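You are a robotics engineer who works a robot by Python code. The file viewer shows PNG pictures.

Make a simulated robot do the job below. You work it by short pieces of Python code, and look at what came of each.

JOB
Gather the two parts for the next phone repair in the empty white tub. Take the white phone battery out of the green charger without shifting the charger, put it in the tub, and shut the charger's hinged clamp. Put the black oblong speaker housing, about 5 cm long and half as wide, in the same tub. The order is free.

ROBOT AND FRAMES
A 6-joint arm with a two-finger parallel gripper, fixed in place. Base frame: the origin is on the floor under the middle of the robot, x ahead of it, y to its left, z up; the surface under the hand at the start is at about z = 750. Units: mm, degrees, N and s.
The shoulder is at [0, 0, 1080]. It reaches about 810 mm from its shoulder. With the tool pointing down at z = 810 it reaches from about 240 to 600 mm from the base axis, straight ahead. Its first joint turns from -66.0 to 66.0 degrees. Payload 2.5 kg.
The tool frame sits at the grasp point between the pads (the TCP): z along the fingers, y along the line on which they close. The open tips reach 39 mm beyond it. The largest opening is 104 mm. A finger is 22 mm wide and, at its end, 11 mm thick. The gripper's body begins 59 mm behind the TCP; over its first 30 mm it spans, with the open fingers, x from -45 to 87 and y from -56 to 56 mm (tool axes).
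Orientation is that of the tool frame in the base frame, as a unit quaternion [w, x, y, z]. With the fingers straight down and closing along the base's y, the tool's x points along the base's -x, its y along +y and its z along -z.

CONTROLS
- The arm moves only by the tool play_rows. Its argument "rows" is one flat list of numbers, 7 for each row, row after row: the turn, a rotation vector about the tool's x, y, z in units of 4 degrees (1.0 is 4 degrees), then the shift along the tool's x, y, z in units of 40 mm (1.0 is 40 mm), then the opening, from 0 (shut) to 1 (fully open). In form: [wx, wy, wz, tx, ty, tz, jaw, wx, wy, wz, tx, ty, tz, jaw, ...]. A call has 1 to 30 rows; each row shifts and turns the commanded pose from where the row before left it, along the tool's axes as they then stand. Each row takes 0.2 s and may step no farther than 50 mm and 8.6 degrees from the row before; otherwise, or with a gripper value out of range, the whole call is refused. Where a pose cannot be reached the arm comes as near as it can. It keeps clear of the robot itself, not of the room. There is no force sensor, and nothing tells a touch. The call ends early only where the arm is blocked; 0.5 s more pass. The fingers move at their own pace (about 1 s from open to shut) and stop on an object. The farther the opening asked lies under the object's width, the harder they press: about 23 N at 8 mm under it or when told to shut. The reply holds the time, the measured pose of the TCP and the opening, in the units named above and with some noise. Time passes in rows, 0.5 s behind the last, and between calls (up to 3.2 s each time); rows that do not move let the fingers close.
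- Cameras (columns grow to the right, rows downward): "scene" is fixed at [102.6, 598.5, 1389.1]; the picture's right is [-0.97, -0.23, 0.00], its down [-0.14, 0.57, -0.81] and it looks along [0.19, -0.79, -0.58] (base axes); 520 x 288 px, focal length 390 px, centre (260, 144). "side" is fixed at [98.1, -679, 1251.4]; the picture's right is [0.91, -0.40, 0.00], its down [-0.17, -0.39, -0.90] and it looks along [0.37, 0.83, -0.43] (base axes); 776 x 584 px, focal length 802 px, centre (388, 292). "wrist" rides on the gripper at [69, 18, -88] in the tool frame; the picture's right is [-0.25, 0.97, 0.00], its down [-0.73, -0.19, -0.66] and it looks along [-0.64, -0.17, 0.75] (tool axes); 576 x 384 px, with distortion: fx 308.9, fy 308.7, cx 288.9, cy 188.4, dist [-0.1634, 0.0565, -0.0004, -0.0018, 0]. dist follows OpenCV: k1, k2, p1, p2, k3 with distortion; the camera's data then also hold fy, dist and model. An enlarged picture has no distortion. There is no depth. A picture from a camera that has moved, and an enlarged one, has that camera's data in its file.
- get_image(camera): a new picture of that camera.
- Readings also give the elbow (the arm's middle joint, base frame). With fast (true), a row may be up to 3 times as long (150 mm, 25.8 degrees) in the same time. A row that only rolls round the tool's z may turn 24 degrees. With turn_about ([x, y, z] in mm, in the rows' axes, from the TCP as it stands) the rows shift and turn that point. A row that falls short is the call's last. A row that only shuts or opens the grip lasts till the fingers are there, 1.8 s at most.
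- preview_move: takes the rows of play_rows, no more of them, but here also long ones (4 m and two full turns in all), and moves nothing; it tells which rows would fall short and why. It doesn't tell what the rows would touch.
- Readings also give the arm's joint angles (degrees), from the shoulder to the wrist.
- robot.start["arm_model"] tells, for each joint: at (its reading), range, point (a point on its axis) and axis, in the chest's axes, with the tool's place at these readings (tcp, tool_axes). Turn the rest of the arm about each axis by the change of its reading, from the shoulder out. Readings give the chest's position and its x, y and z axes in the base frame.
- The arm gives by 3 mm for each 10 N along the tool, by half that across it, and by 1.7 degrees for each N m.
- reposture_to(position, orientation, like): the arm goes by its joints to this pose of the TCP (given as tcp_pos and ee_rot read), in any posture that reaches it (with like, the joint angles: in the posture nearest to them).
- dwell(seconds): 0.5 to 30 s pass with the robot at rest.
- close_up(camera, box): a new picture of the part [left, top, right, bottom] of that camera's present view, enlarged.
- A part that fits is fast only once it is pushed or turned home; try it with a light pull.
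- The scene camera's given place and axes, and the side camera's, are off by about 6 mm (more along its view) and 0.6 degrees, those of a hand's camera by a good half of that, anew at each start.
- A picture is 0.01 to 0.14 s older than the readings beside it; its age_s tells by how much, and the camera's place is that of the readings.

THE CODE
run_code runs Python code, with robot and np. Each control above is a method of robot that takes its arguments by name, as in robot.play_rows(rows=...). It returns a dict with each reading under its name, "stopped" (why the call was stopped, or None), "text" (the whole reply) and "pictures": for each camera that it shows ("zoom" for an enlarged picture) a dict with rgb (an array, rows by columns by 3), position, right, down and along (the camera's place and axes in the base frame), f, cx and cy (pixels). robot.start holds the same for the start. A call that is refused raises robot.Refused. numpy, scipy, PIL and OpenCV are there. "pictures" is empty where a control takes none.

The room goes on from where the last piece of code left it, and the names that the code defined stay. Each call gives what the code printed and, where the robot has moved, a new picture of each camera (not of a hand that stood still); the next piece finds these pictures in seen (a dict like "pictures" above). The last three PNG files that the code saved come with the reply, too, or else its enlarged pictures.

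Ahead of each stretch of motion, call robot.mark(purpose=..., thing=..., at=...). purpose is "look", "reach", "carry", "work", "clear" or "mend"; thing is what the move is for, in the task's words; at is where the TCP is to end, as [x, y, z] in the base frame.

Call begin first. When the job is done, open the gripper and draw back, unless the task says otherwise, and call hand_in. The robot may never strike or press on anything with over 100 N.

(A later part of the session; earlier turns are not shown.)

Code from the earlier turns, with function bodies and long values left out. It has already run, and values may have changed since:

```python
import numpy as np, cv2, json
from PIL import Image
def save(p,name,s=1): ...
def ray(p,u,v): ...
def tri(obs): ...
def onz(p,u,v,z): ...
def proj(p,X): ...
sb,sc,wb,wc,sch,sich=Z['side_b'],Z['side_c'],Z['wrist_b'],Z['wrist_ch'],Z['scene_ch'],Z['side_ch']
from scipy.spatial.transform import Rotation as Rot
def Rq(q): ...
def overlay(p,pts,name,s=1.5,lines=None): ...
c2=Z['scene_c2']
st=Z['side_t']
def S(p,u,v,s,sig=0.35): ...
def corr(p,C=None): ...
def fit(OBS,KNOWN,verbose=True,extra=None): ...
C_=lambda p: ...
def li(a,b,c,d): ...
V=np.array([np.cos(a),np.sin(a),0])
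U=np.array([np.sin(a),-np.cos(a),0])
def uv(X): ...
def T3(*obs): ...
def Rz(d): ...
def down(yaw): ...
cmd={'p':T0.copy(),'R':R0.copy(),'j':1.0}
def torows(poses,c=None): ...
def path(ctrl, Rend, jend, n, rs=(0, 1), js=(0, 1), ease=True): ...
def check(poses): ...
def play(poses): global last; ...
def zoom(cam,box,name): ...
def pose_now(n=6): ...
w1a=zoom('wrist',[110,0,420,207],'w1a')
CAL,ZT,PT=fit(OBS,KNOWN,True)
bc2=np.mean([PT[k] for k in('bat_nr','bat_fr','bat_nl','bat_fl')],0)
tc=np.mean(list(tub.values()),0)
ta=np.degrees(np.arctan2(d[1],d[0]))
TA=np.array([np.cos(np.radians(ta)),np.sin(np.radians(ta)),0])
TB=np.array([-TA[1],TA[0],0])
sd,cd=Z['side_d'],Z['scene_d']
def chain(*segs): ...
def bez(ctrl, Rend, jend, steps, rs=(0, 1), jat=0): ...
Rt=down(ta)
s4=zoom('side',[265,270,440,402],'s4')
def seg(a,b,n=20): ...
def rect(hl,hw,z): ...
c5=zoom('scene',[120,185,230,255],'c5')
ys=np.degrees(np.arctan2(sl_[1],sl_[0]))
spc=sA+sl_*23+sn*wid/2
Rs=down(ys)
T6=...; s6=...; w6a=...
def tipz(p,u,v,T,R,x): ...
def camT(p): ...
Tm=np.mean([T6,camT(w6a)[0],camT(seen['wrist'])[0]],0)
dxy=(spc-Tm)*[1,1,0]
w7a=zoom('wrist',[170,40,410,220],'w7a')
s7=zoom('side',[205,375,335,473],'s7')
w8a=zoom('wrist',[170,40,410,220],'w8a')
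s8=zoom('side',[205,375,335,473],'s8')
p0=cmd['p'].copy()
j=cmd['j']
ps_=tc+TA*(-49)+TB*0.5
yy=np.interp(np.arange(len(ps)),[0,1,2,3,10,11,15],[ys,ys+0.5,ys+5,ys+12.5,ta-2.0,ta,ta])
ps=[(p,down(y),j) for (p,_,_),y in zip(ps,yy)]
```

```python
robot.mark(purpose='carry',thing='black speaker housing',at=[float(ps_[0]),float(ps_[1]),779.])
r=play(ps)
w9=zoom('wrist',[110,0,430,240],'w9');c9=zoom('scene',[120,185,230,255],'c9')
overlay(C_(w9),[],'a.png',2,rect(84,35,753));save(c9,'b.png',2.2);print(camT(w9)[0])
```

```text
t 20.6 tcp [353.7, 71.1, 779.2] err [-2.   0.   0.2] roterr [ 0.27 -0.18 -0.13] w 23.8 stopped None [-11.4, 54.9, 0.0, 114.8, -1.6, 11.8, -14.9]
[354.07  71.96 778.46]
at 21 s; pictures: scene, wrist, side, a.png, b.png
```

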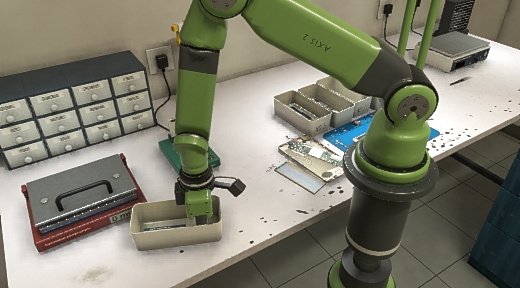

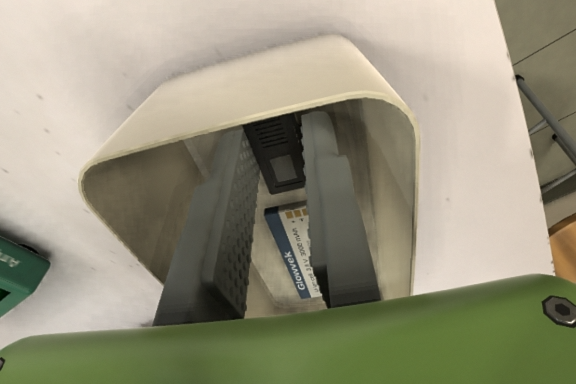

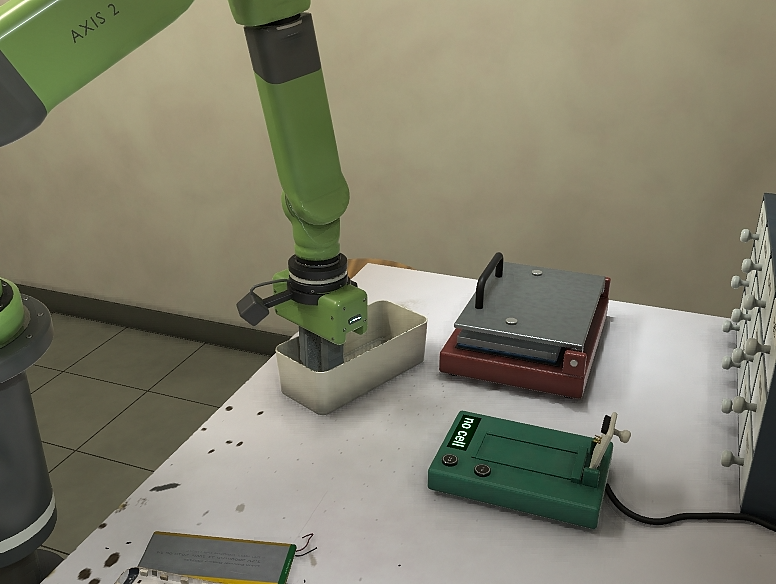

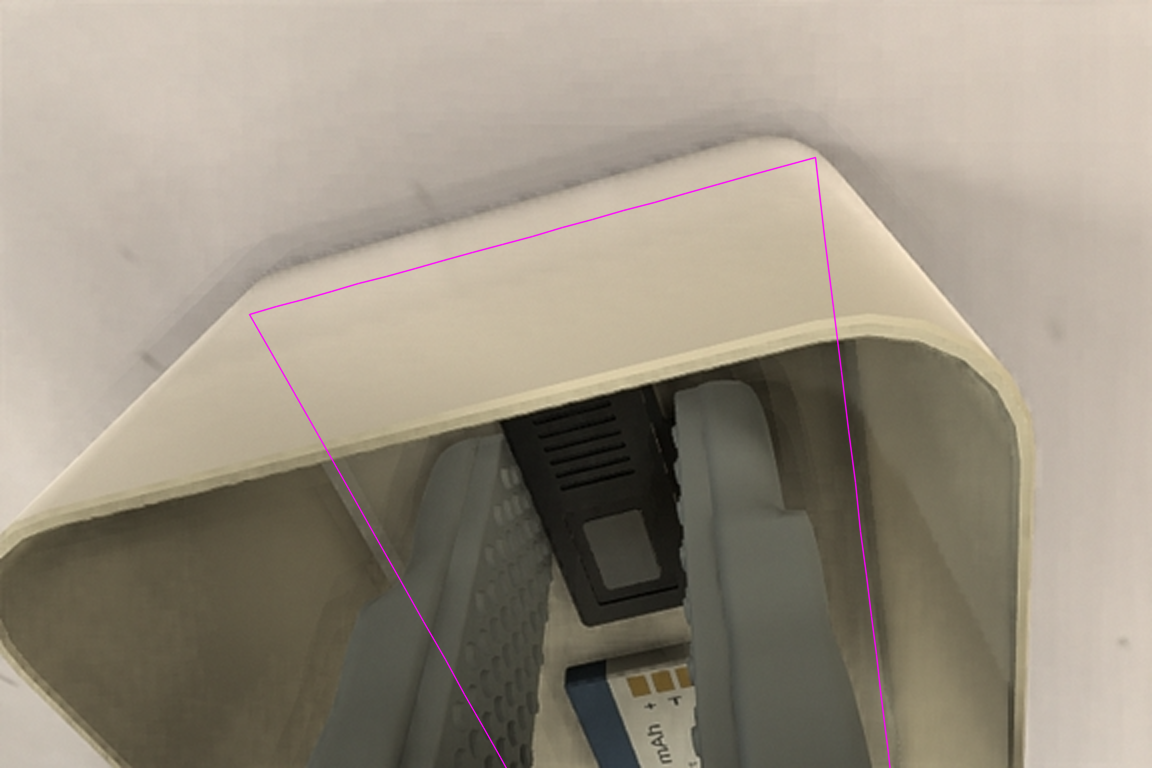

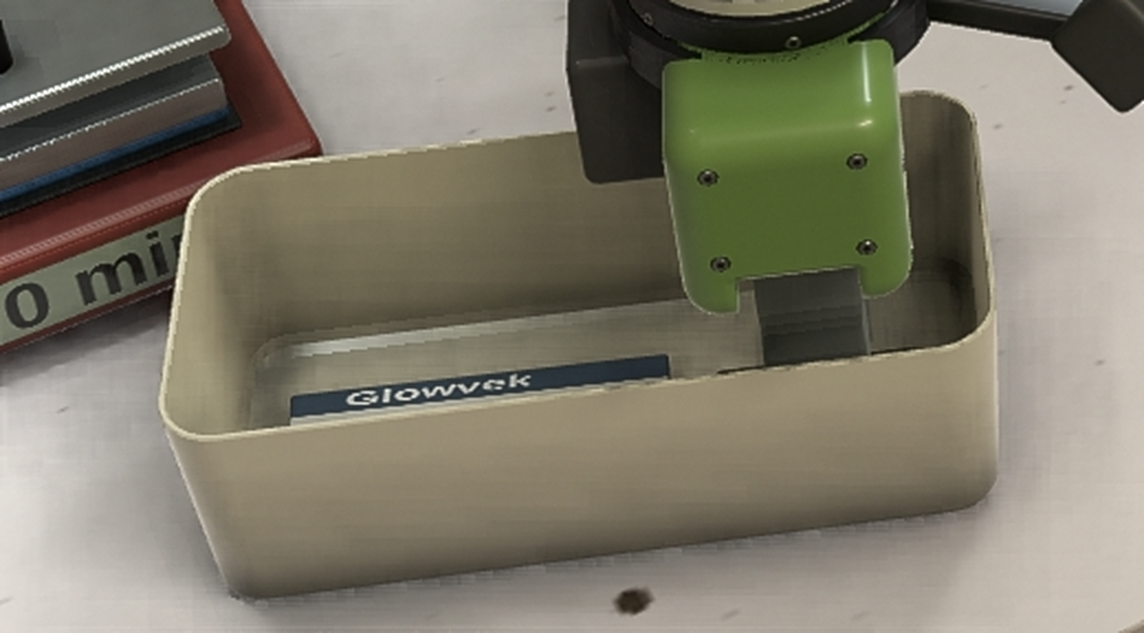

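```python
s9=zoom('side',[265,270,440,402],'s9')
def gray(p): return cv2.cvtColor(np.ascontiguousarray(p['rgb']).astype(np.uint8),cv2.COLOR_RGB2GRAY)
def warp(p,q):
    s=q['f']/p['f'];M=np.array([[s,0,q['cx']-s*p['cx']+0.5*(s-1)],[0,s,q['cy']-s*p['cy']+0.5*(s-1)]])
    return cv2.warpAffine(gray(p),M,gray(q).shape[::-1])
def ana(p,q,name,s=1.5):
    a=warp(p,q);b=gray(q);Image.fromarray(cv2.resize(np.dstack([a,b,b]),None,fx=s,fy=s)).save(name)
ana(s4,s9,'a.png');ana(c5,c9,'b.png',2.2);ana(st,s6,'c.png')
```

```text
at 21 s; pictures: a.png, b.png, c.png
```

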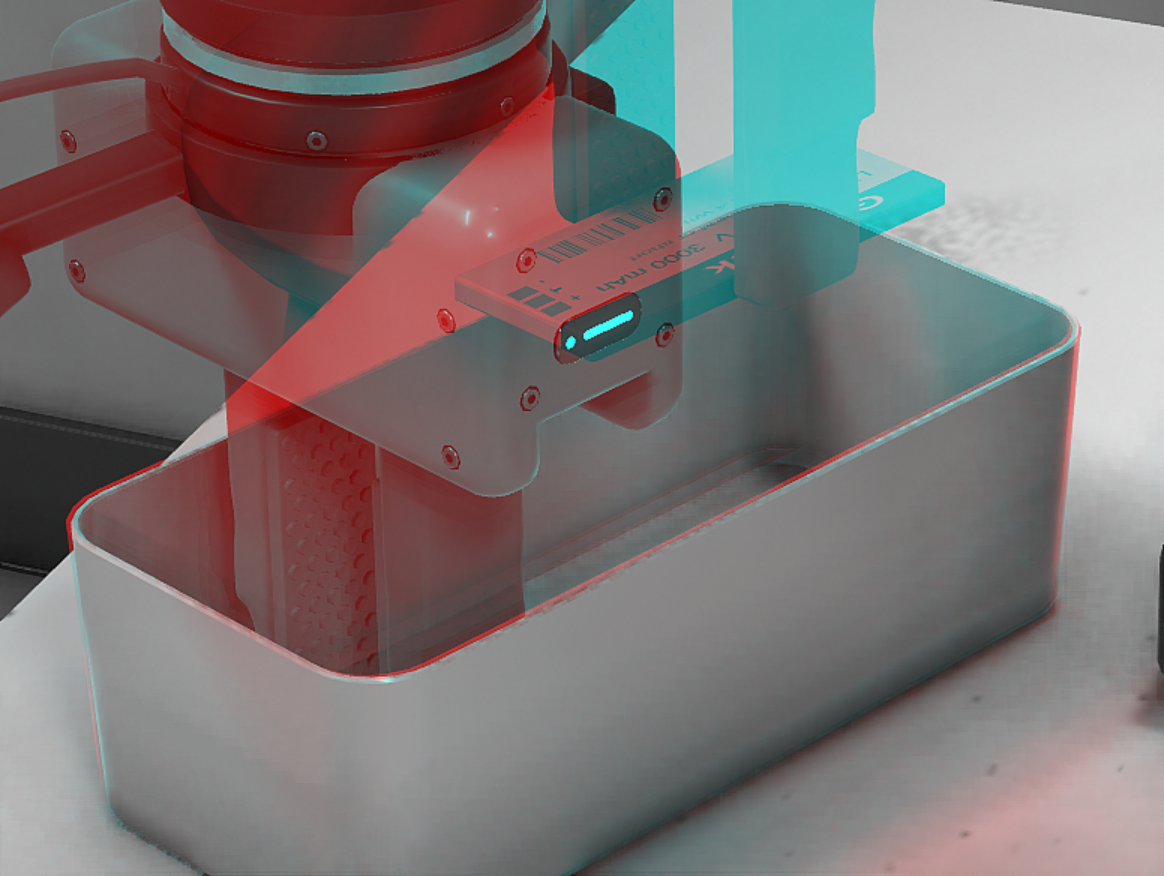

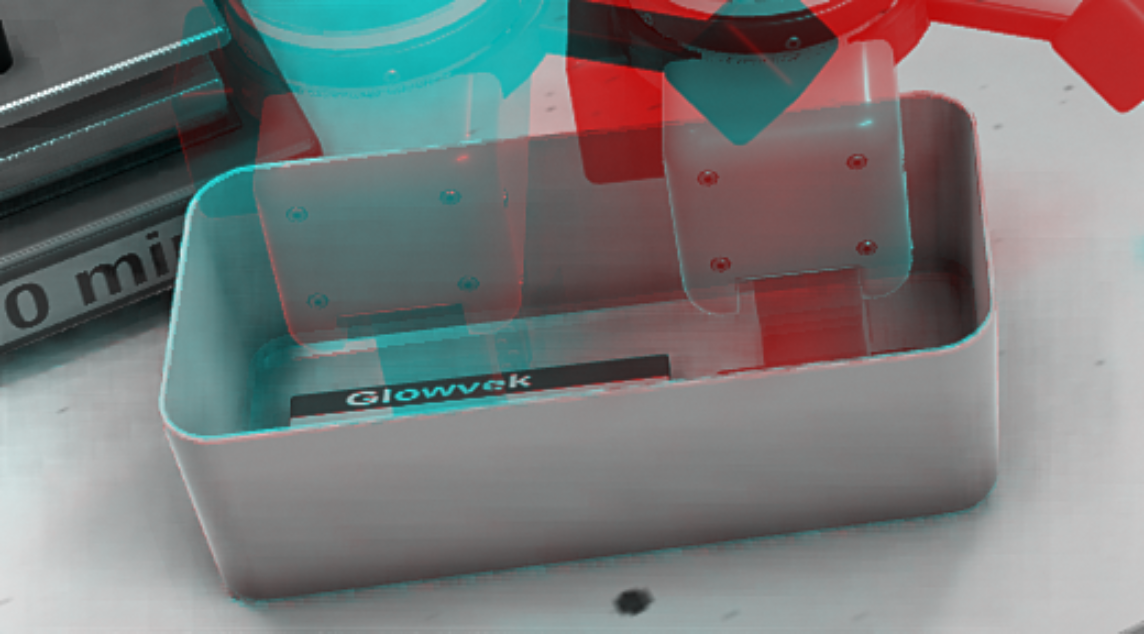

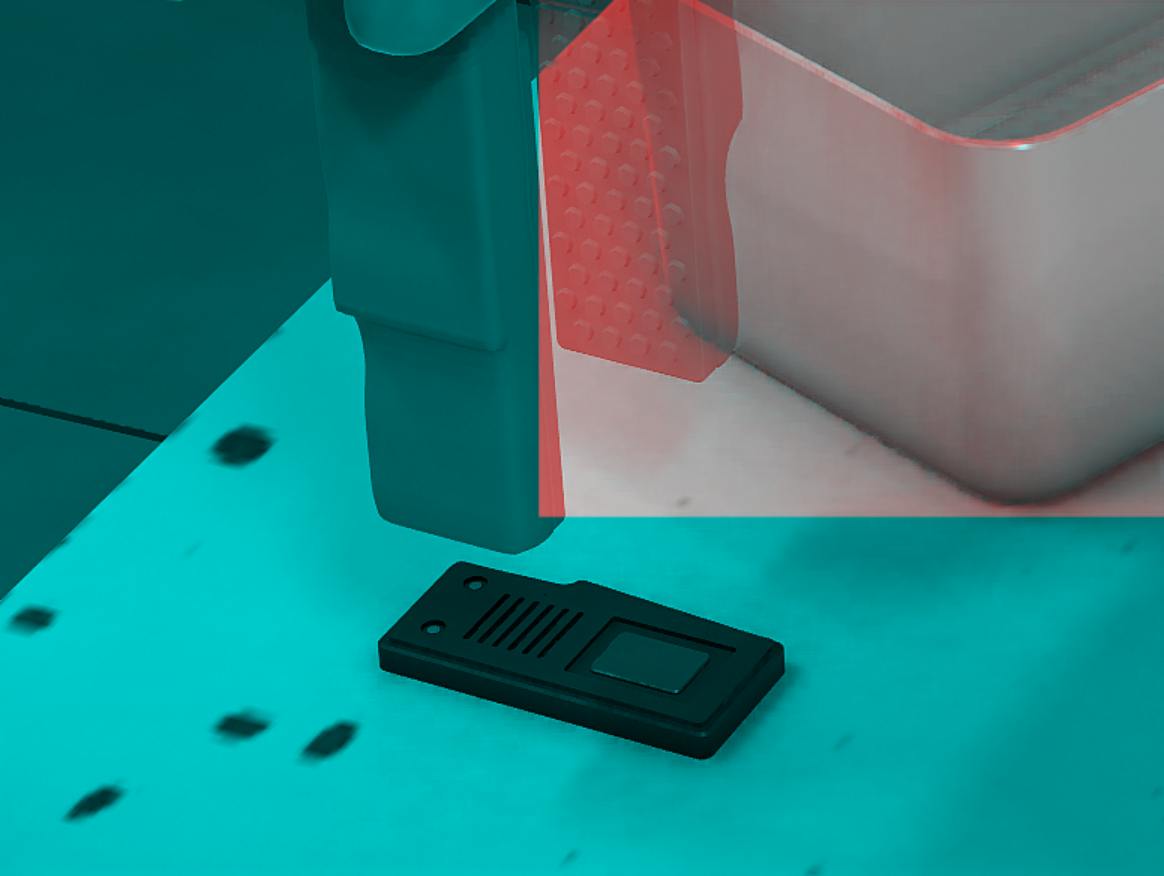

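```python
bc=bc2.copy()
for n,o in {
 'clamp_bot_left_inner':[(sc,440,440,1.5),(wb,494,528,2),(c2,440,248,2.5),(w1a,358,511,2)],
 'clamp_bot_right_inner':[(wb,327,452,2),(c2,591,200,2.5),(w1a,264,321,2)],
 'post_right_top':[(sc,420,620,1.5),(wb,293,475,2),(c2,600,157,2.5),(w1a,212,305,2)],
 'pin_mid_tip':[(sc,443,337,1.5),(w1a,272,496,2)],
 'pin_mid_base':[(sc,503,364,1.5),(w1a,238,498,2)],
 'pad_tl_out':[(sc,547,131,1.5),(w1a,232,634,2)],
 'pad_tl_in':[(sc,594,152,1.5),(w1a,206,634,2)],
 'pad_br_out':[(sc,499,290,1.5),(w1a,168,490,2)],
 'knob':[(sc,722,325,1.5),(wb,340,700,2),(w1a,98,559,2)],
 'block':[(sb,903,647,1.5),(w1a,331,251,2)],
 }.items():
    X,e=T3(*o);print(n,X,uv(X),e)
for k in('clamp_tr','clamp_tl','knob','disp1','disp2','disp3','disp4'): print(k,uv(PT[k]))
def onv(p,u,v,s,vv):
    o,d=ray(C_(p),u/s,v/s);t=(vv-(o-bc)@V)/(d@V);return uv(o+d*t)
print('plate right edge',[onv(sc,*u,1.5,-19.7) for u in[(562,318),(600,330),(415,610),(457,620)]])
print('post right face',[onv(sc,*u,1.5,-26.5) for u in[(347,630),(484,655),(335,755),(470,785)]])
print('knob outline',[onv(sc,*u,1.5,0) for u in[(722,265),(770,305),(755,360),(718,387),(675,365),(680,280),(625,257),(613,308)]])
```

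```text
clamp_bot_left_inner [ 536.7 -190.7  788.5] [ 60.7  19.4 788.5] [0.6, 0.8, 0.5, 0.5]
clamp_bot_right_inner [ 509.1 -217.6  789. ] [ 60.  -19.1 789. ] [0.2, 0.6, 0.5]
post_right_top [ 507.2 -223.7  797.8] [ 63.  -24.8 797.8] [0.5, 0.4, 0.3, 0.6]
pin_mid_tip [ 522.8 -204.3  815.8] [ 60.4  -0.  815.8] [0.0, 0.0]
pin_mid_base [ 527.  -209.   814.3] [ 66.7  -0.4 814.3] [0.0, 0.0]
pad_tl_out [ 535.8 -201.   835.4] [ 67.3  11.5 835.4] [0.1, 0.1]
pad_tl_in [ 539.2 -204.5  834.1] [ 72.2  11.4 834.1] [0.1, 0.1]
pad_br_out [ 518.6 -216.4  830.8] [ 65.9 -11.6 830.8] [0.1, 0.1]
knob [ 541.8 -223.6  824.4] [ 87.5  -0.4 824.4] [0.2, 0.3, 0.3]
block [ 494.6 -212.   784.9] [ 45.8 -25.3 784.9] [0.0, 0.0]
clamp_tr [ 74.6 -19.6 834.8]
clamp_tl [ 74.6  18.9 835.1]
knob [ 87.5  -0.6 824.5]
disp1 [-75.7  45.1 780.6]
disp2 [-56.4  45.5 780.1]
disp3 [-75.9 -14.6 780.9]
disp4 [-56.9 -14.4 780. ]
plate right edge [array([ 72.6, -19.7, 834.4]), array([ 76.3, -19.7, 833.9]), array([ 62.3, -19.7, 795.7]), array([ 66.5, -19.7, 795.6])]
post right face [array([ 56.3, -26.5, 796.5]), array([ 69.9, -26.5, 797.1]), array([ 56.8, -26.5, 780.7]), array([ 70.3, -26.5, 780.7])]
knob outline [array([ 86.5,   0. , 831.1]), array([ 91.7,   0. , 827.5]), array([ 91.1,  -0. , 820.6]), array([ 87.9,  -0. , 816.4]), array([ 83.5,  -0. , 818. ]), array([ 82.7,  -0. , 828.4]), array([ 77.1,  -0. , 829.8]), array([ 76.6,   0. , 823.4])]
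at 21 s; pictures: none, as the robot has not moved
```

```python
X=onz(C_(cd),805/2,268/2,ZT);print('bottle front foot',X,uv(X))
H=np.array([63.3,791.4])
def W(u,z,v=-0.3): return np.r_[(bc+U*u+V*v)[:2],z]
def tilt(t): return Rot.from_rotvec(-V*np.radians(t)).as_matrix()@down(45.3)
print(tilt(12)[:,2]@U)
def knobpts(th):
    a=np.radians(th);al=np.array([-np.cos(a),np.sin(a)]);n=np.array([np.sin(a),np.cos(a)])
    return [H+al*(37.5+s)+n*15.5 for s in(-2.3,2.3)],3.7,al,n
REACH0=20.0;FT=11.0;FR=3.0
def pushpose(th,t,phi,gap=0.):
    # phi: direction of the contact normal (knob -> finger), from +U towards +z
    n=np.array([np.cos(np.radians(phi)),np.sin(np.radians(phi))])
    cs_,rk,_,_=knobpts(th);c=max(cs_,key=lambda c:c@n)
    tz=np.array([np.sin(np.radians(t)),-np.cos(np.radians(t))]);ty=np.array([-np.cos(np.radians(t)),-np.sin(np.radians(t))])
    corner=c+n*(rk+FR+gap)
    return corner-ty*(FT-FR)-tz*(REACH0-FR)
p0=cmd['p'].copy();jo=31/104
st0=pushpose(104.7,12,12,5)+np.array([np.sin(np.radians(12)),-np.cos(np.radians(12))])*4;print(st0)
e=W(*st0);up=-tilt(12)[:,2]
rel=[(p0+[0,0,1],Rt,jo),(p0+[0,0,2.5],Rt,jo)]
psA=chain(lambda:rel,lambda:[(p0+[0,0,11],Rt,jo),(p0+[0,0,30],Rt,jo),(p0+[0,0,57],Rt,jo)],
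   lambda:bez([[p0[0]+3,p0[1]-3,905],W(60,925),W(112,930),e+[0,0,30]],tilt(12),0.,[32,38,43,45,45,45,44,41,36,30,24,19],rs=(0,.9),jat=1),
   lambda:[(e+[0,0,16],tilt(12),0.),(e+[0,0,6],tilt(12),0.),(e,tilt(12),0.)])
check(psA);print(np.array([[*p[0],*uv(p[0])[:2],*uv(p[0]+p[1][:,2]*20)] for p in psA]).round(0))
```

```text
bottle front foot [ 562.4 -428.6  751. ] [ 246.3 -131.6  751. ]
0.20791169081775934
[104.96 842.78]
rows 20 max step 42.0 max turn 2.9
every row is in reach
[[ 356.   71.  780. -252.   78. -252.   78.  760.]
 [ 356.   71.  782. -252.   78. -252.   78.  762.]
 [ 356.   71.  790. -252.   78. -252.   78.  770.]
 [ 356.   71.  809. -252.   78. -252.   78.  789.]
 [ 356.   71.  836. -252.   78. -252.   78.  816.]
 [ 365.   57.  860. -236.   74. -236.   74.  840.]
 [ 381.   30.  876. -205.   67. -205.   67.  856.]
 [ 401.   -2.  888. -168.   58. -167.   58.  868.]
 [ 423.  -37.  897. -128.   49. -127.   48.  877.]
 [ 445.  -72.  904.  -88.   39.  -86.   39.  884.]
 [ 467. -107.  910.  -48.   30.  -45.   30.  890.]
 [ 490. -141.  913.   -8.   21.   -5.   21.  894.]
 [ 511. -173.  915.   30.   14.   33.   13.  895.]
 [ 529. -201.  913.   63.    7.   66.    7.  893.]
 [ 545. -223.  906.   89.    2.   93.    2.  886.]
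 [ 554. -235.  890.  104.   -0.  108.   -0.  871.]
 [ 554. -236.  873.  105.   -0.  109.   -0.  853.]
 [ 554. -236.  859.  105.   -0.  109.   -0.  839.]
 [ 554. -236.  849.  105.   -0.  109.   -0.  829.]
 [ 554. -236.  843.  105.   -0.  109.   -0.  823.]]
at 21 s; pictures: scene, wrist, side
```

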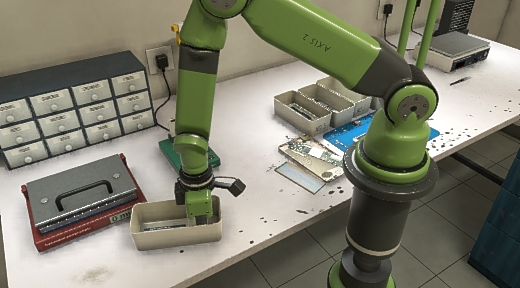

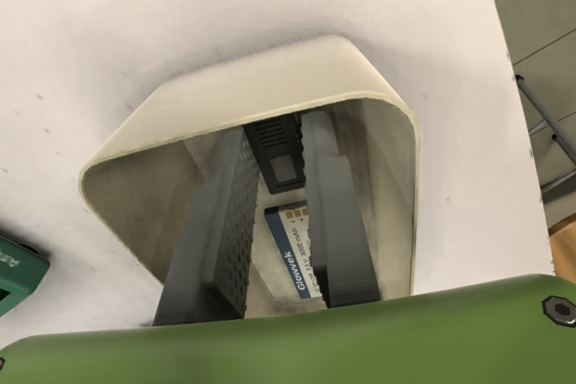

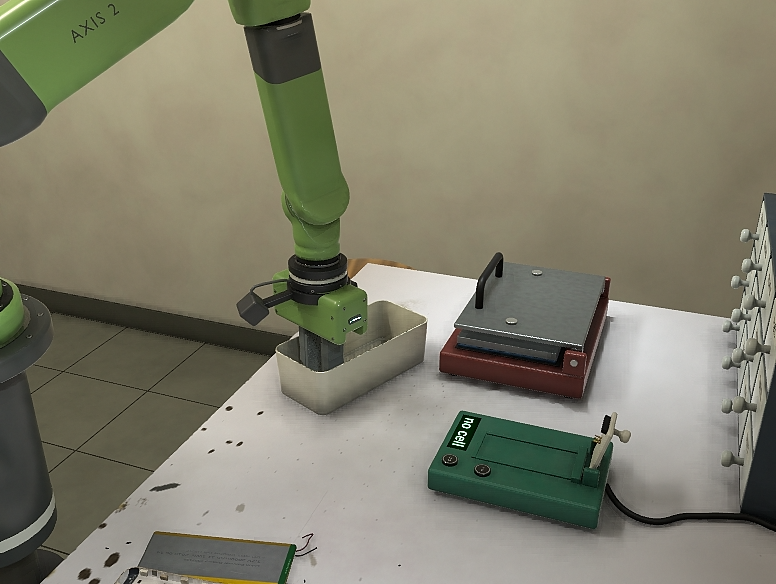

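```python
psA=chain(lambda:rel,lambda:[(p0+[0,0,11],Rt,jo),(p0+[0,0,30],Rt,jo),(p0+[0,0,57],Rt,jo)],
   lambda:bez([[p0[0]+3,p0[1]-3,900],W(60,895),W(110,908),e+[0,0,28]],tilt(12),0.,[32,38,43,45,45,45,44,41,36,30,22,16],rs=(0,.9),jat=1),
   lambda:[(e+[0,0,15],tilt(12),0.),(e+[0,0,5],tilt(12),0.),(e,tilt(12),0.)])
check(psA);print(np.array([uv(p[0]+p[1][:,2]*20) for p in psA[5:]]).round(0).tolist())
robot.mark(purpose='clear',thing='black speaker housing',at=[float(p0[0]),float(p0[1]),781.5])
r=play(psA[:2])
if r['width']>27:
    robot.mark(purpose='reach',thing="charger's hinged clamp",at=[float(x) for x in e])
    r=play(psA[2:])
    T10,R10=np.array(r['tcp_pos']),Rq(r['ee_rot'])
    w10=zoom('wrist',[170,20,470,220],'w10');s10=zoom('side',[545,385,675,483],'s10')
    tips=[T10+R10@np.array([x,y,20]) for x in(-10.5,10.5) for y in(-11,0,11)]
    overlay(C_(w10),tips+[PT['knob']],'a.png',2);overlay(C_(s10),tips+[PT['knob']],'b.png',1.5)
```

```text
rows 20 max step 40.6 max turn 2.9
every row is in reach
[[-235.0, 74.0, 837.0], [-203.0, 67.0, 850.0], [-166.0, 58.0, 859.0], [-127.0, 48.0, 865.0], [-87.0, 39.0, 870.0], [-47.0, 30.0, 873.0], [-8.0, 22.0, 875.0], [29.0, 14.0, 876.0], [61.0, 8.0, 875.0], [88.0, 3.0, 872.0], [106.0, 0.0, 865.0], [109.0, -0.0, 851.0], [109.0, -0.0, 838.0], [109.0, -0.0, 828.0], [109.0, -0.0, 823.0]]
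t 21.6 tcp [355.7, 72.8, 781.2] err [-0.   1.7 -0.3] roterr [ 0.27 -0.18 -0.13] w 31.0 stopped None [-11.3, 54.5, 0.0, 114.6, -1.7, 12.4, -15.2]
t 25.7 tcp [554.5, -235.5, 841.4] err [ 0.2  0.3 -1.4] roterr [ 0.08 -0.06  0.  ] w 0.0 stopped None [21.4, 70.0, 0.0, 52.4, -20.6, 54.5, -77.3]
at 26 s; pictures: scene, wrist, side, a.png, b.png
```

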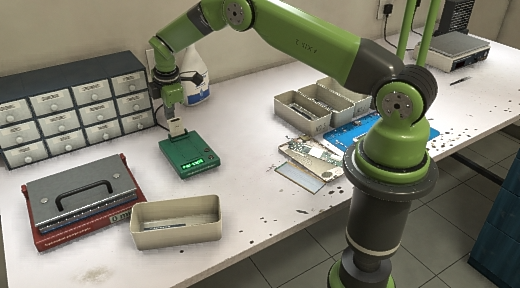

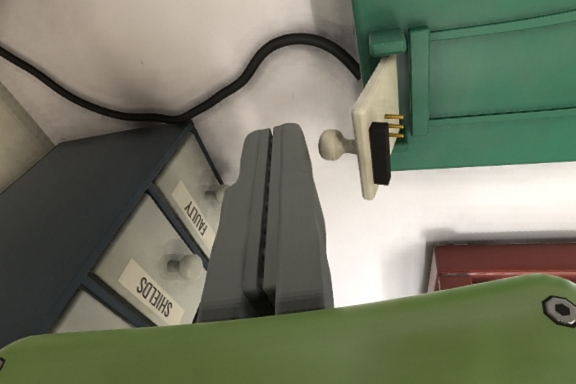

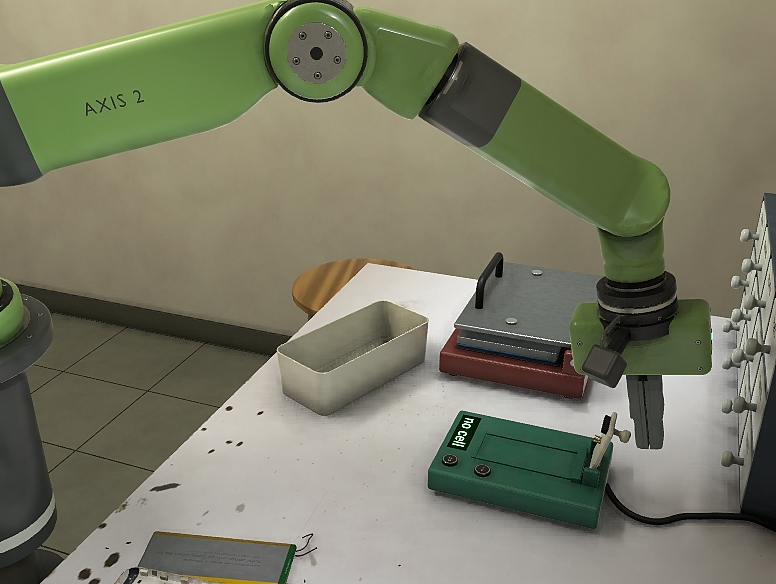

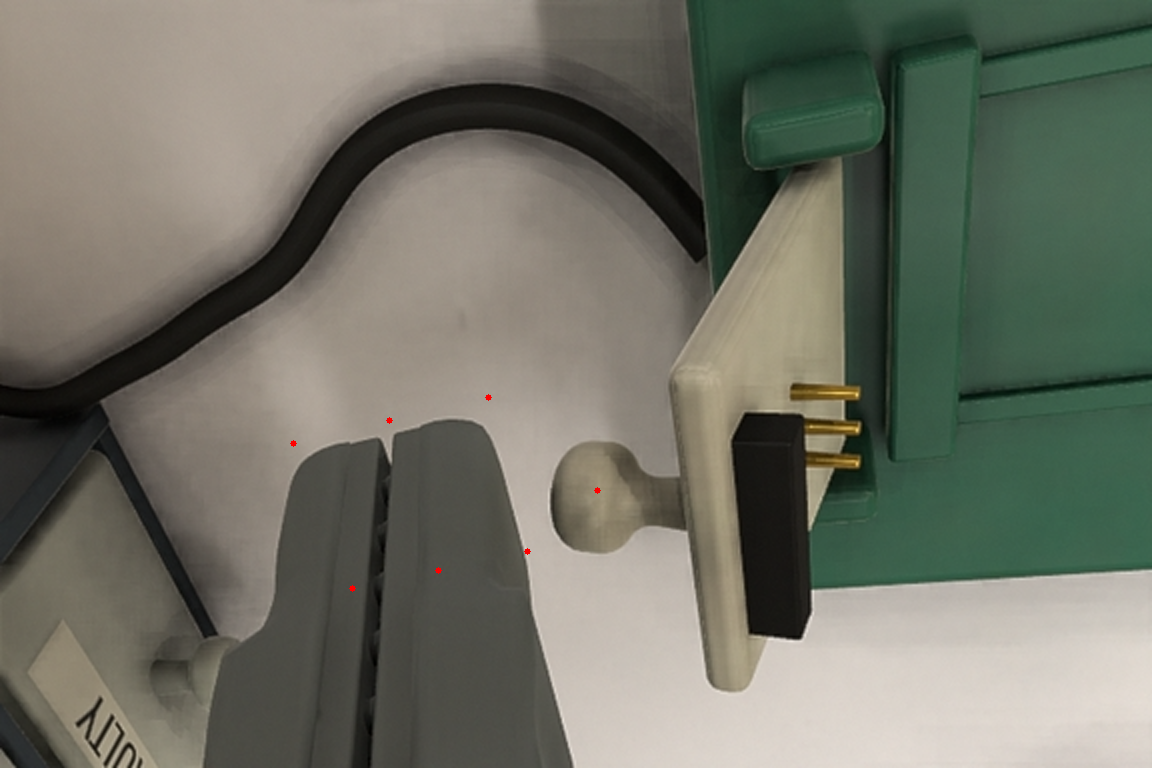

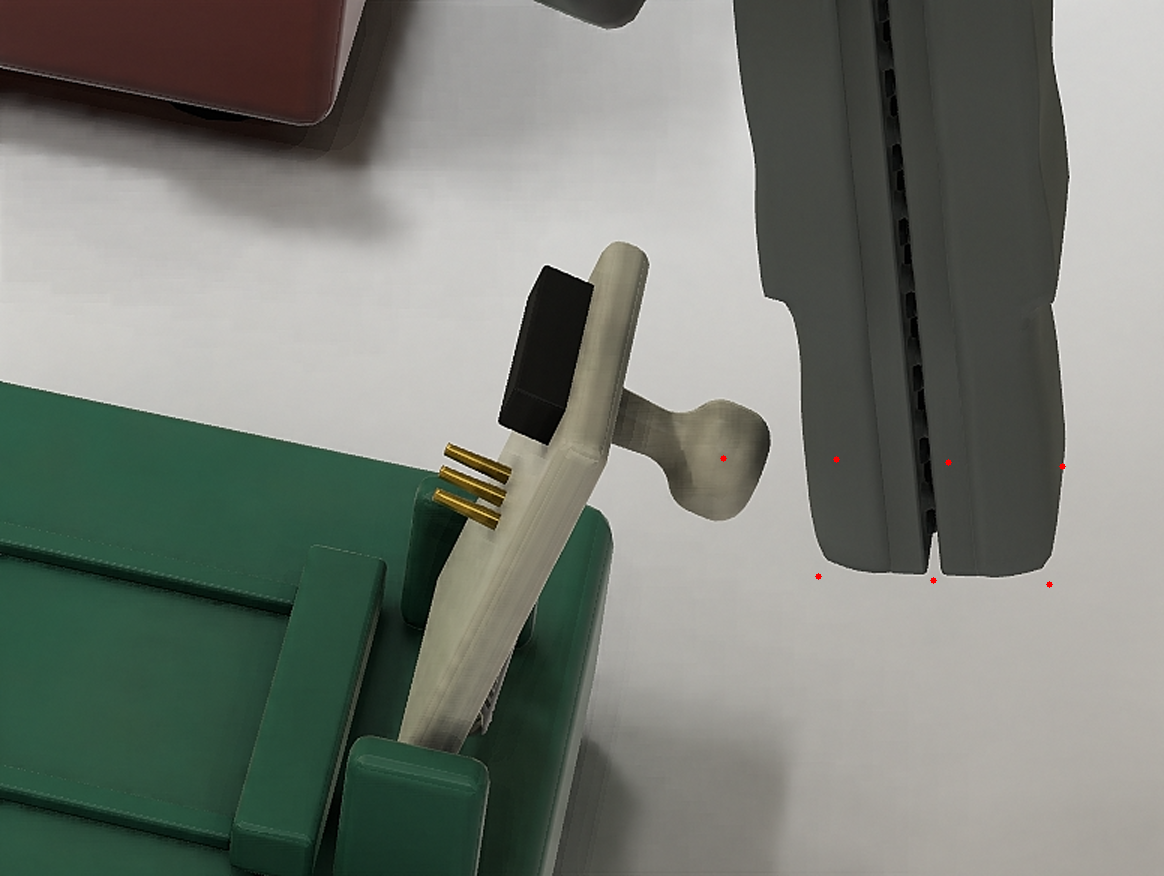

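```python
T,R=camT(w10);print(T,T10,tipz(w10,394,433,T,R,10.5),tipz(w10,381,438,T,R,10.5))
X,e_=T3((s10,934,573,1.5),(w10,388,435,2));print(X,uv(X),e_,R.T@(X-T),R10.T@(X-T10))
X,e_=T3((s10,722,460,1.5),(w10,598,497,2));print('knob',uv(X),e_)
print('tip from side only',onv(s10,934,573,1.5,-10.8),onv(s10,826,560,1.5,-10))
c10=zoom('scene',[120,185,230,255],'c10');s10t=zoom('side',[265,270,440,402],'s10t')
save(c10,'a.png',2.2);ana(s4,s10t,'b.png')
```

```text
[ 554.72 -234.74  843.52] [ 554.5 -235.5  841.4] [10.5   0.61 20.37] [10.5  -0.83 19.95]
[ 551.4 -245.   821.9] [109.4  -8.8 821.9] [0.3, 0.3] [ 9.62 -0.15 22.16] [ 8.97 -0.34 19.99]
knob [ 87.6   1.1 823.3] [0.2, 0.2]
tip from side only [109.  -10.8 823. ] [ 98.8 -10.  821.3]
at 26 s; pictures: a.png, b.png
```

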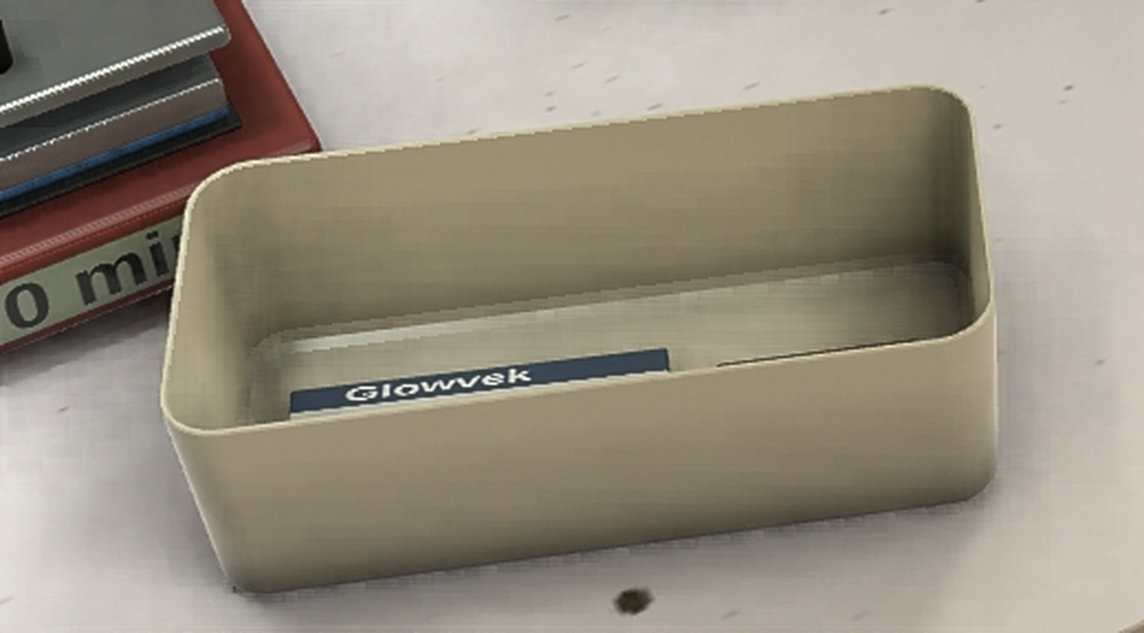

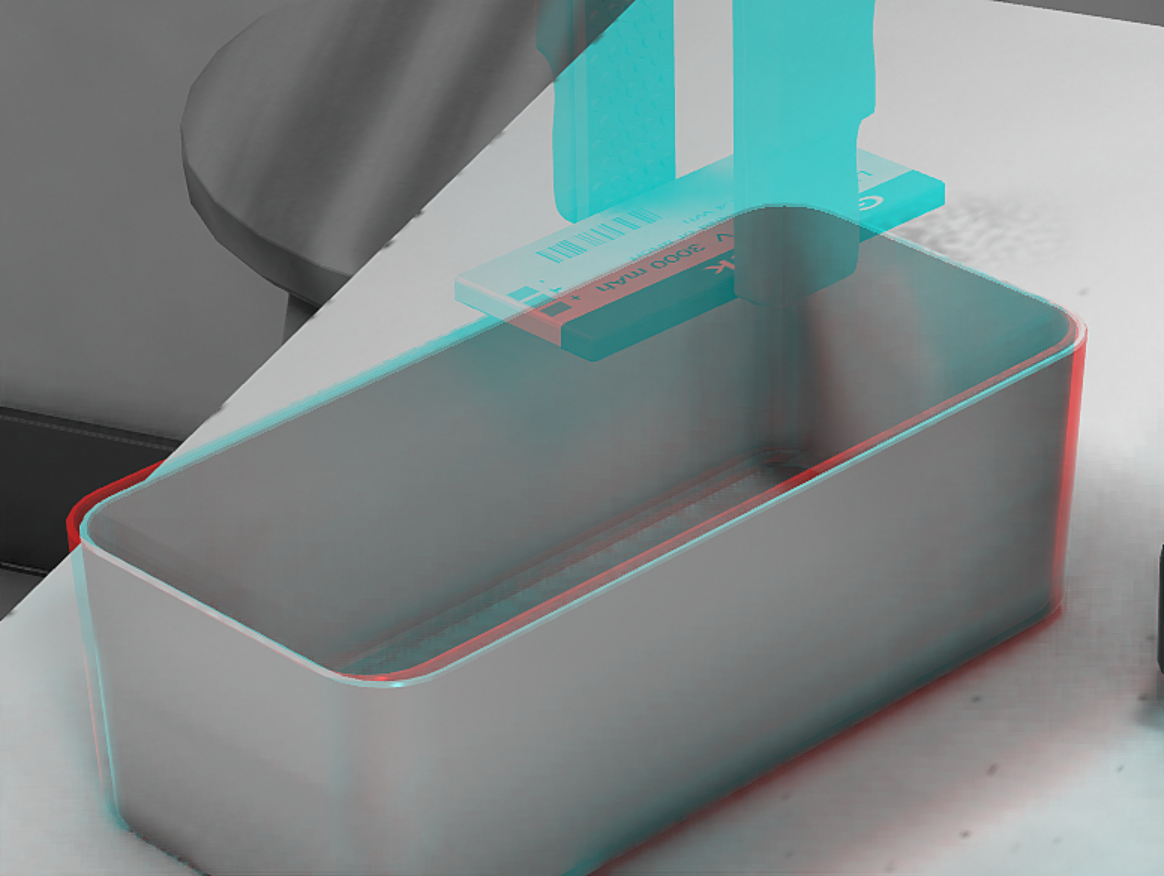

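```python
def pp(th,extra_down=0.):
    t=float(np.interp(th,[10,100],[0,12]))
    phi=max(t,float(np.interp(th,[0,10,25,40,55,70],[90,82,62,42,23,8])))
    q=pushpose(th,t,phi)
    q=q+np.array([np.sin(np.radians(t)),-np.cos(np.radians(t))])*np.interp(th,[55,80],[0,4])
    q=q+np.array([-np.interp(th,[3,20],[2.5,0]),-extra_down])
    return W(*q),tilt(t),0.
ps=[pp(th) for th in(104,95,85,75,65,56,49,45)]
check(ps);print([uv(p[0]+p[1][:,2]*20).tolist() for p in ps])
robot.mark(purpose='work',thing="charger's hinged clamp",at=[float(x) for x in pp(0)[0]])
r=play(ps)
w11=zoom('wrist',[170,20,470,220],'w11');s11=zoom('side',[515,385,645,483],'s11')
save(w11,'a.png',2);save(s11,'b.png',1.5)
```

```text
rows 8 max step 7.1 max turn 1.3
every row is in reach
[[103.8, -0.3, 822.5], [98.0, -0.3, 825.7], [91.0, -0.3, 828.1], [84.6, -0.3, 825.5], [77.5, -0.3, 827.8], [71.0, -0.3, 829.5], [65.9, -0.3, 829.3], [63.0, -0.3, 828.8]]
t 27.6 tcp [523.9, -203.0, 847.8] err [ 0.6  2.2 -1. ] roterr [ 0.1  -0.36  0.15] w 0.0 stopped None [20.6, 65.3, 0.0, 60.8, -17.6, 57.6, -80.0]
at 28 s; pictures: scene, wrist, side, a.png, b.png
```

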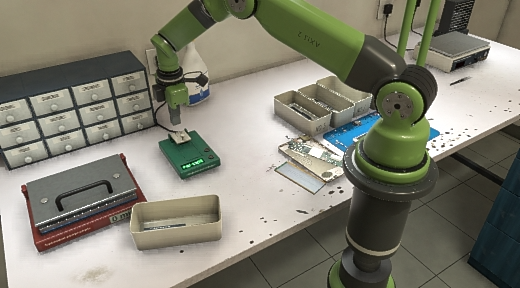

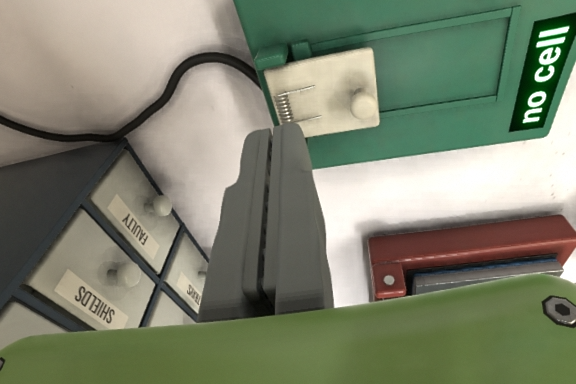

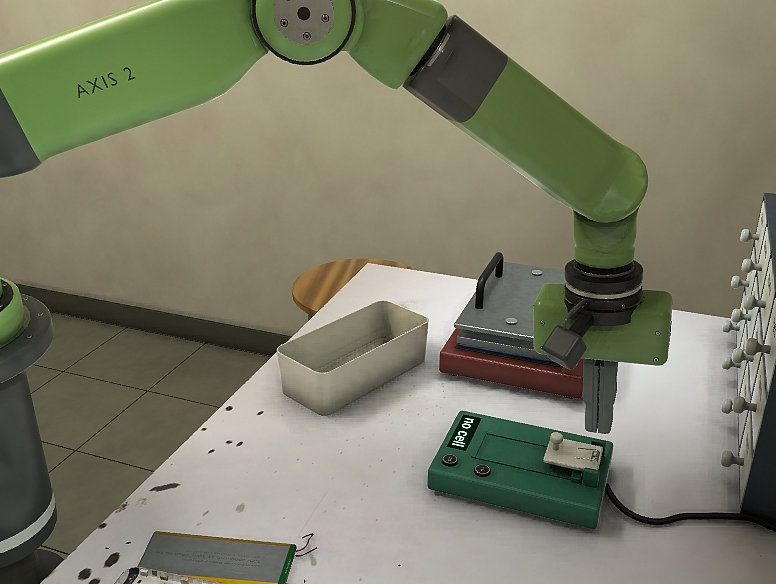

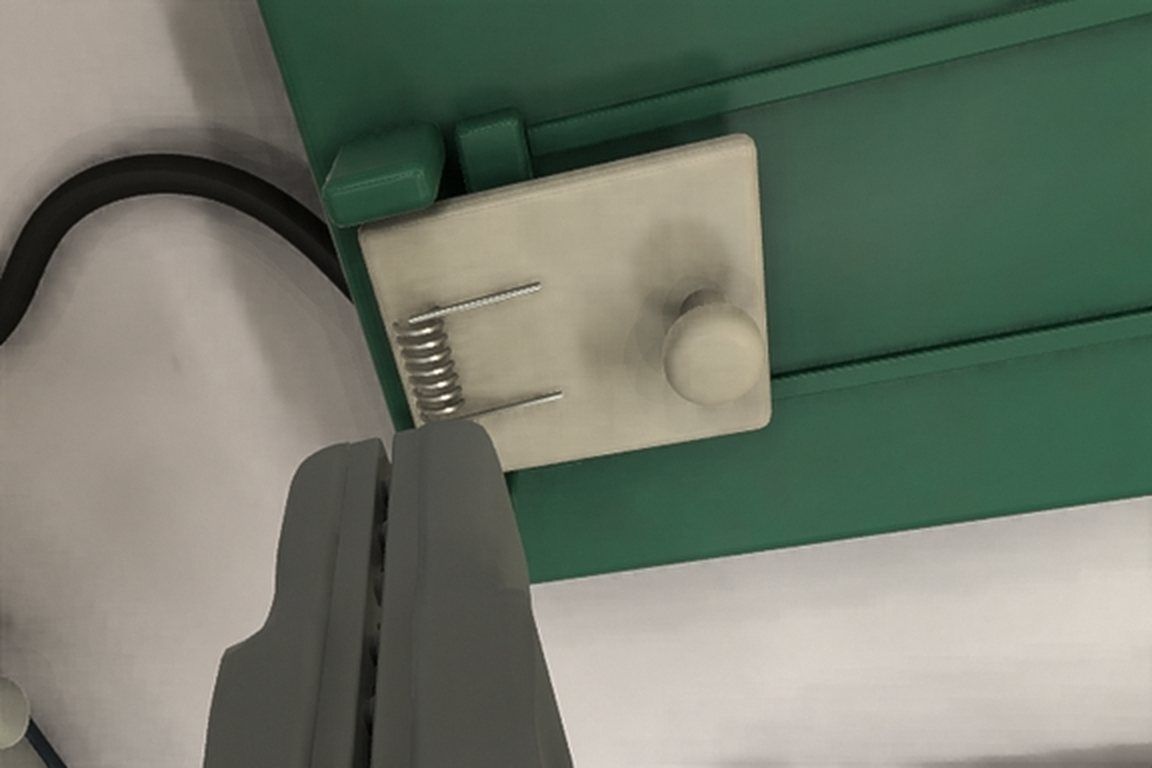

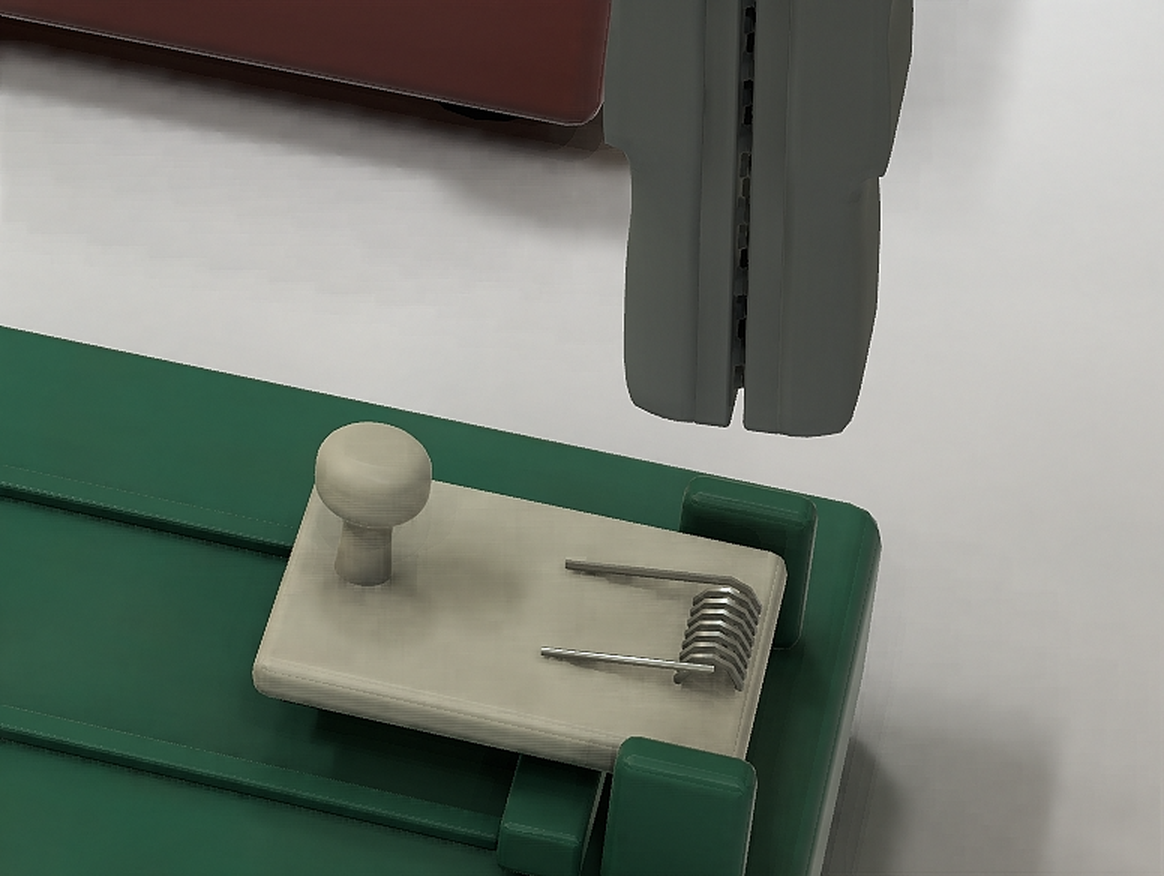

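```python
print('near edge top',onv(s11,256,668,1.5,-19.5),onv(s11,612,750,1.5,-19.5),'far edge top',onv(s11,435,479,1.5,19),onv(s11,778,554,1.5,19))
X,e_=T3((s11,373,474,1.5),(w11,713,353,2));print('knob',uv(X),e_,'expected shut',H+[-37.5,14.9])
s11c=zoom('side',[415,385,645,555],'s11c');ana(sich,s11c,'a.png')
c11=zoom('scene',[147,115,234,180],'c11');ana(c2,c11,'b.png',2.2)
```

```text
near edge top [ 18.7 -19.5 793.5] [ 55.4 -19.5 792.9] far edge top [ 30.9  19.  794.4] [ 67.3  19.  793.8]
knob [ 26.3   0.5 806.4] [0.1, 0.1] expected shut [ 25.8 806.3]
at 28 s; pictures: a.png, b.png
```

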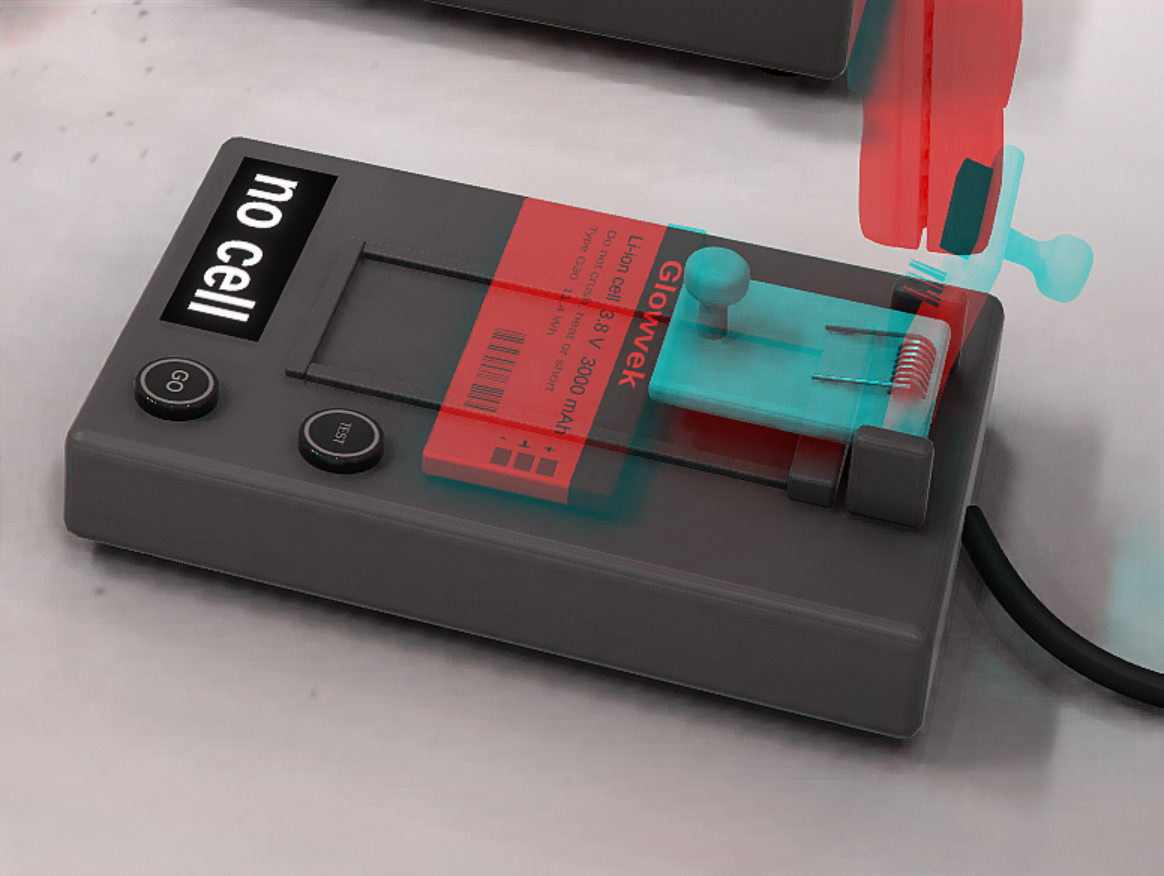

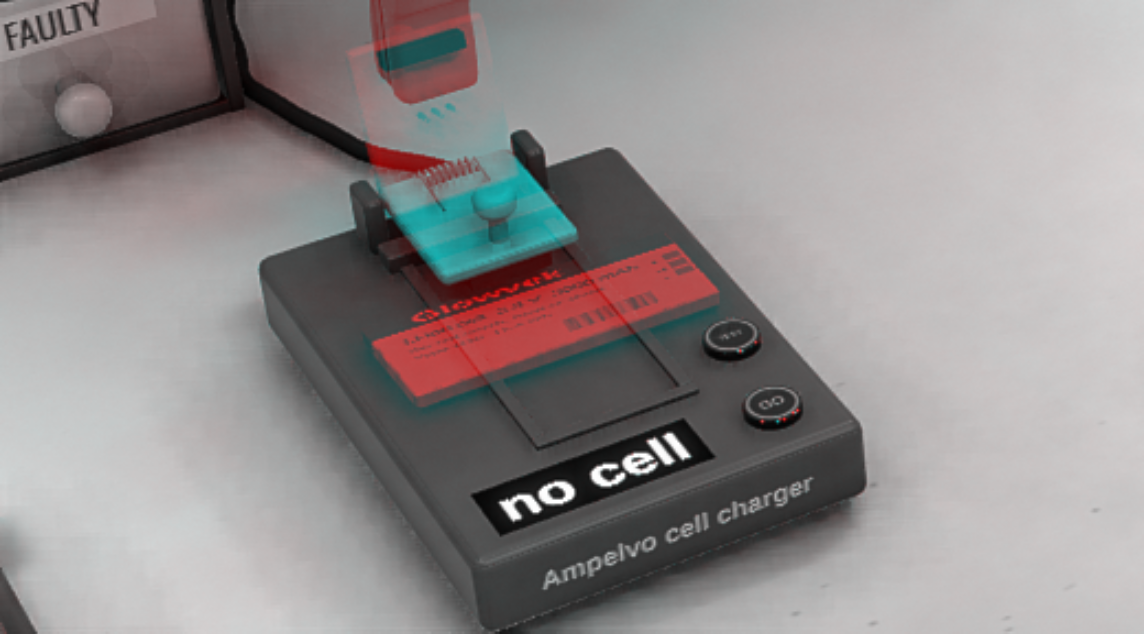

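```python
p0=cmd['p'].copy();end=np.array([420.,-115,985])
ps=bez([p0+[0,0,70],end],down(45.3),1.0,[12,24,32,35,34,29,20,9],rs=(0,1),jat=1)
check(ps)
robot.mark(purpose='clear',thing="charger's hinged clamp",at=[float(x) for x in end])
r=play(ps)
a=zoom('wrist',[330,0,576,200],'wf');b=zoom('scene',[110,110,260,260],'cf2');c=zoom('side',[415,385,645,555],'sf2')
save(a,'a.png',2);save(b,'b.png',2);save(c,'c.png')
```

```text
rows 8 max step 36.3 max turn 0.7
every row is in reach
t 29.6 tcp [418.4, -115.0, 984.7] err [-1.6  0.  -0.3] roterr [ 0.09 -0.21  0.09] w 103.8 stopped None [15.6, 33.4, 0.0, 95.1, -15.8, 59.8, -77.2]
at 30 s; pictures: scene, wrist, side, a.png, b.png, c.png
```

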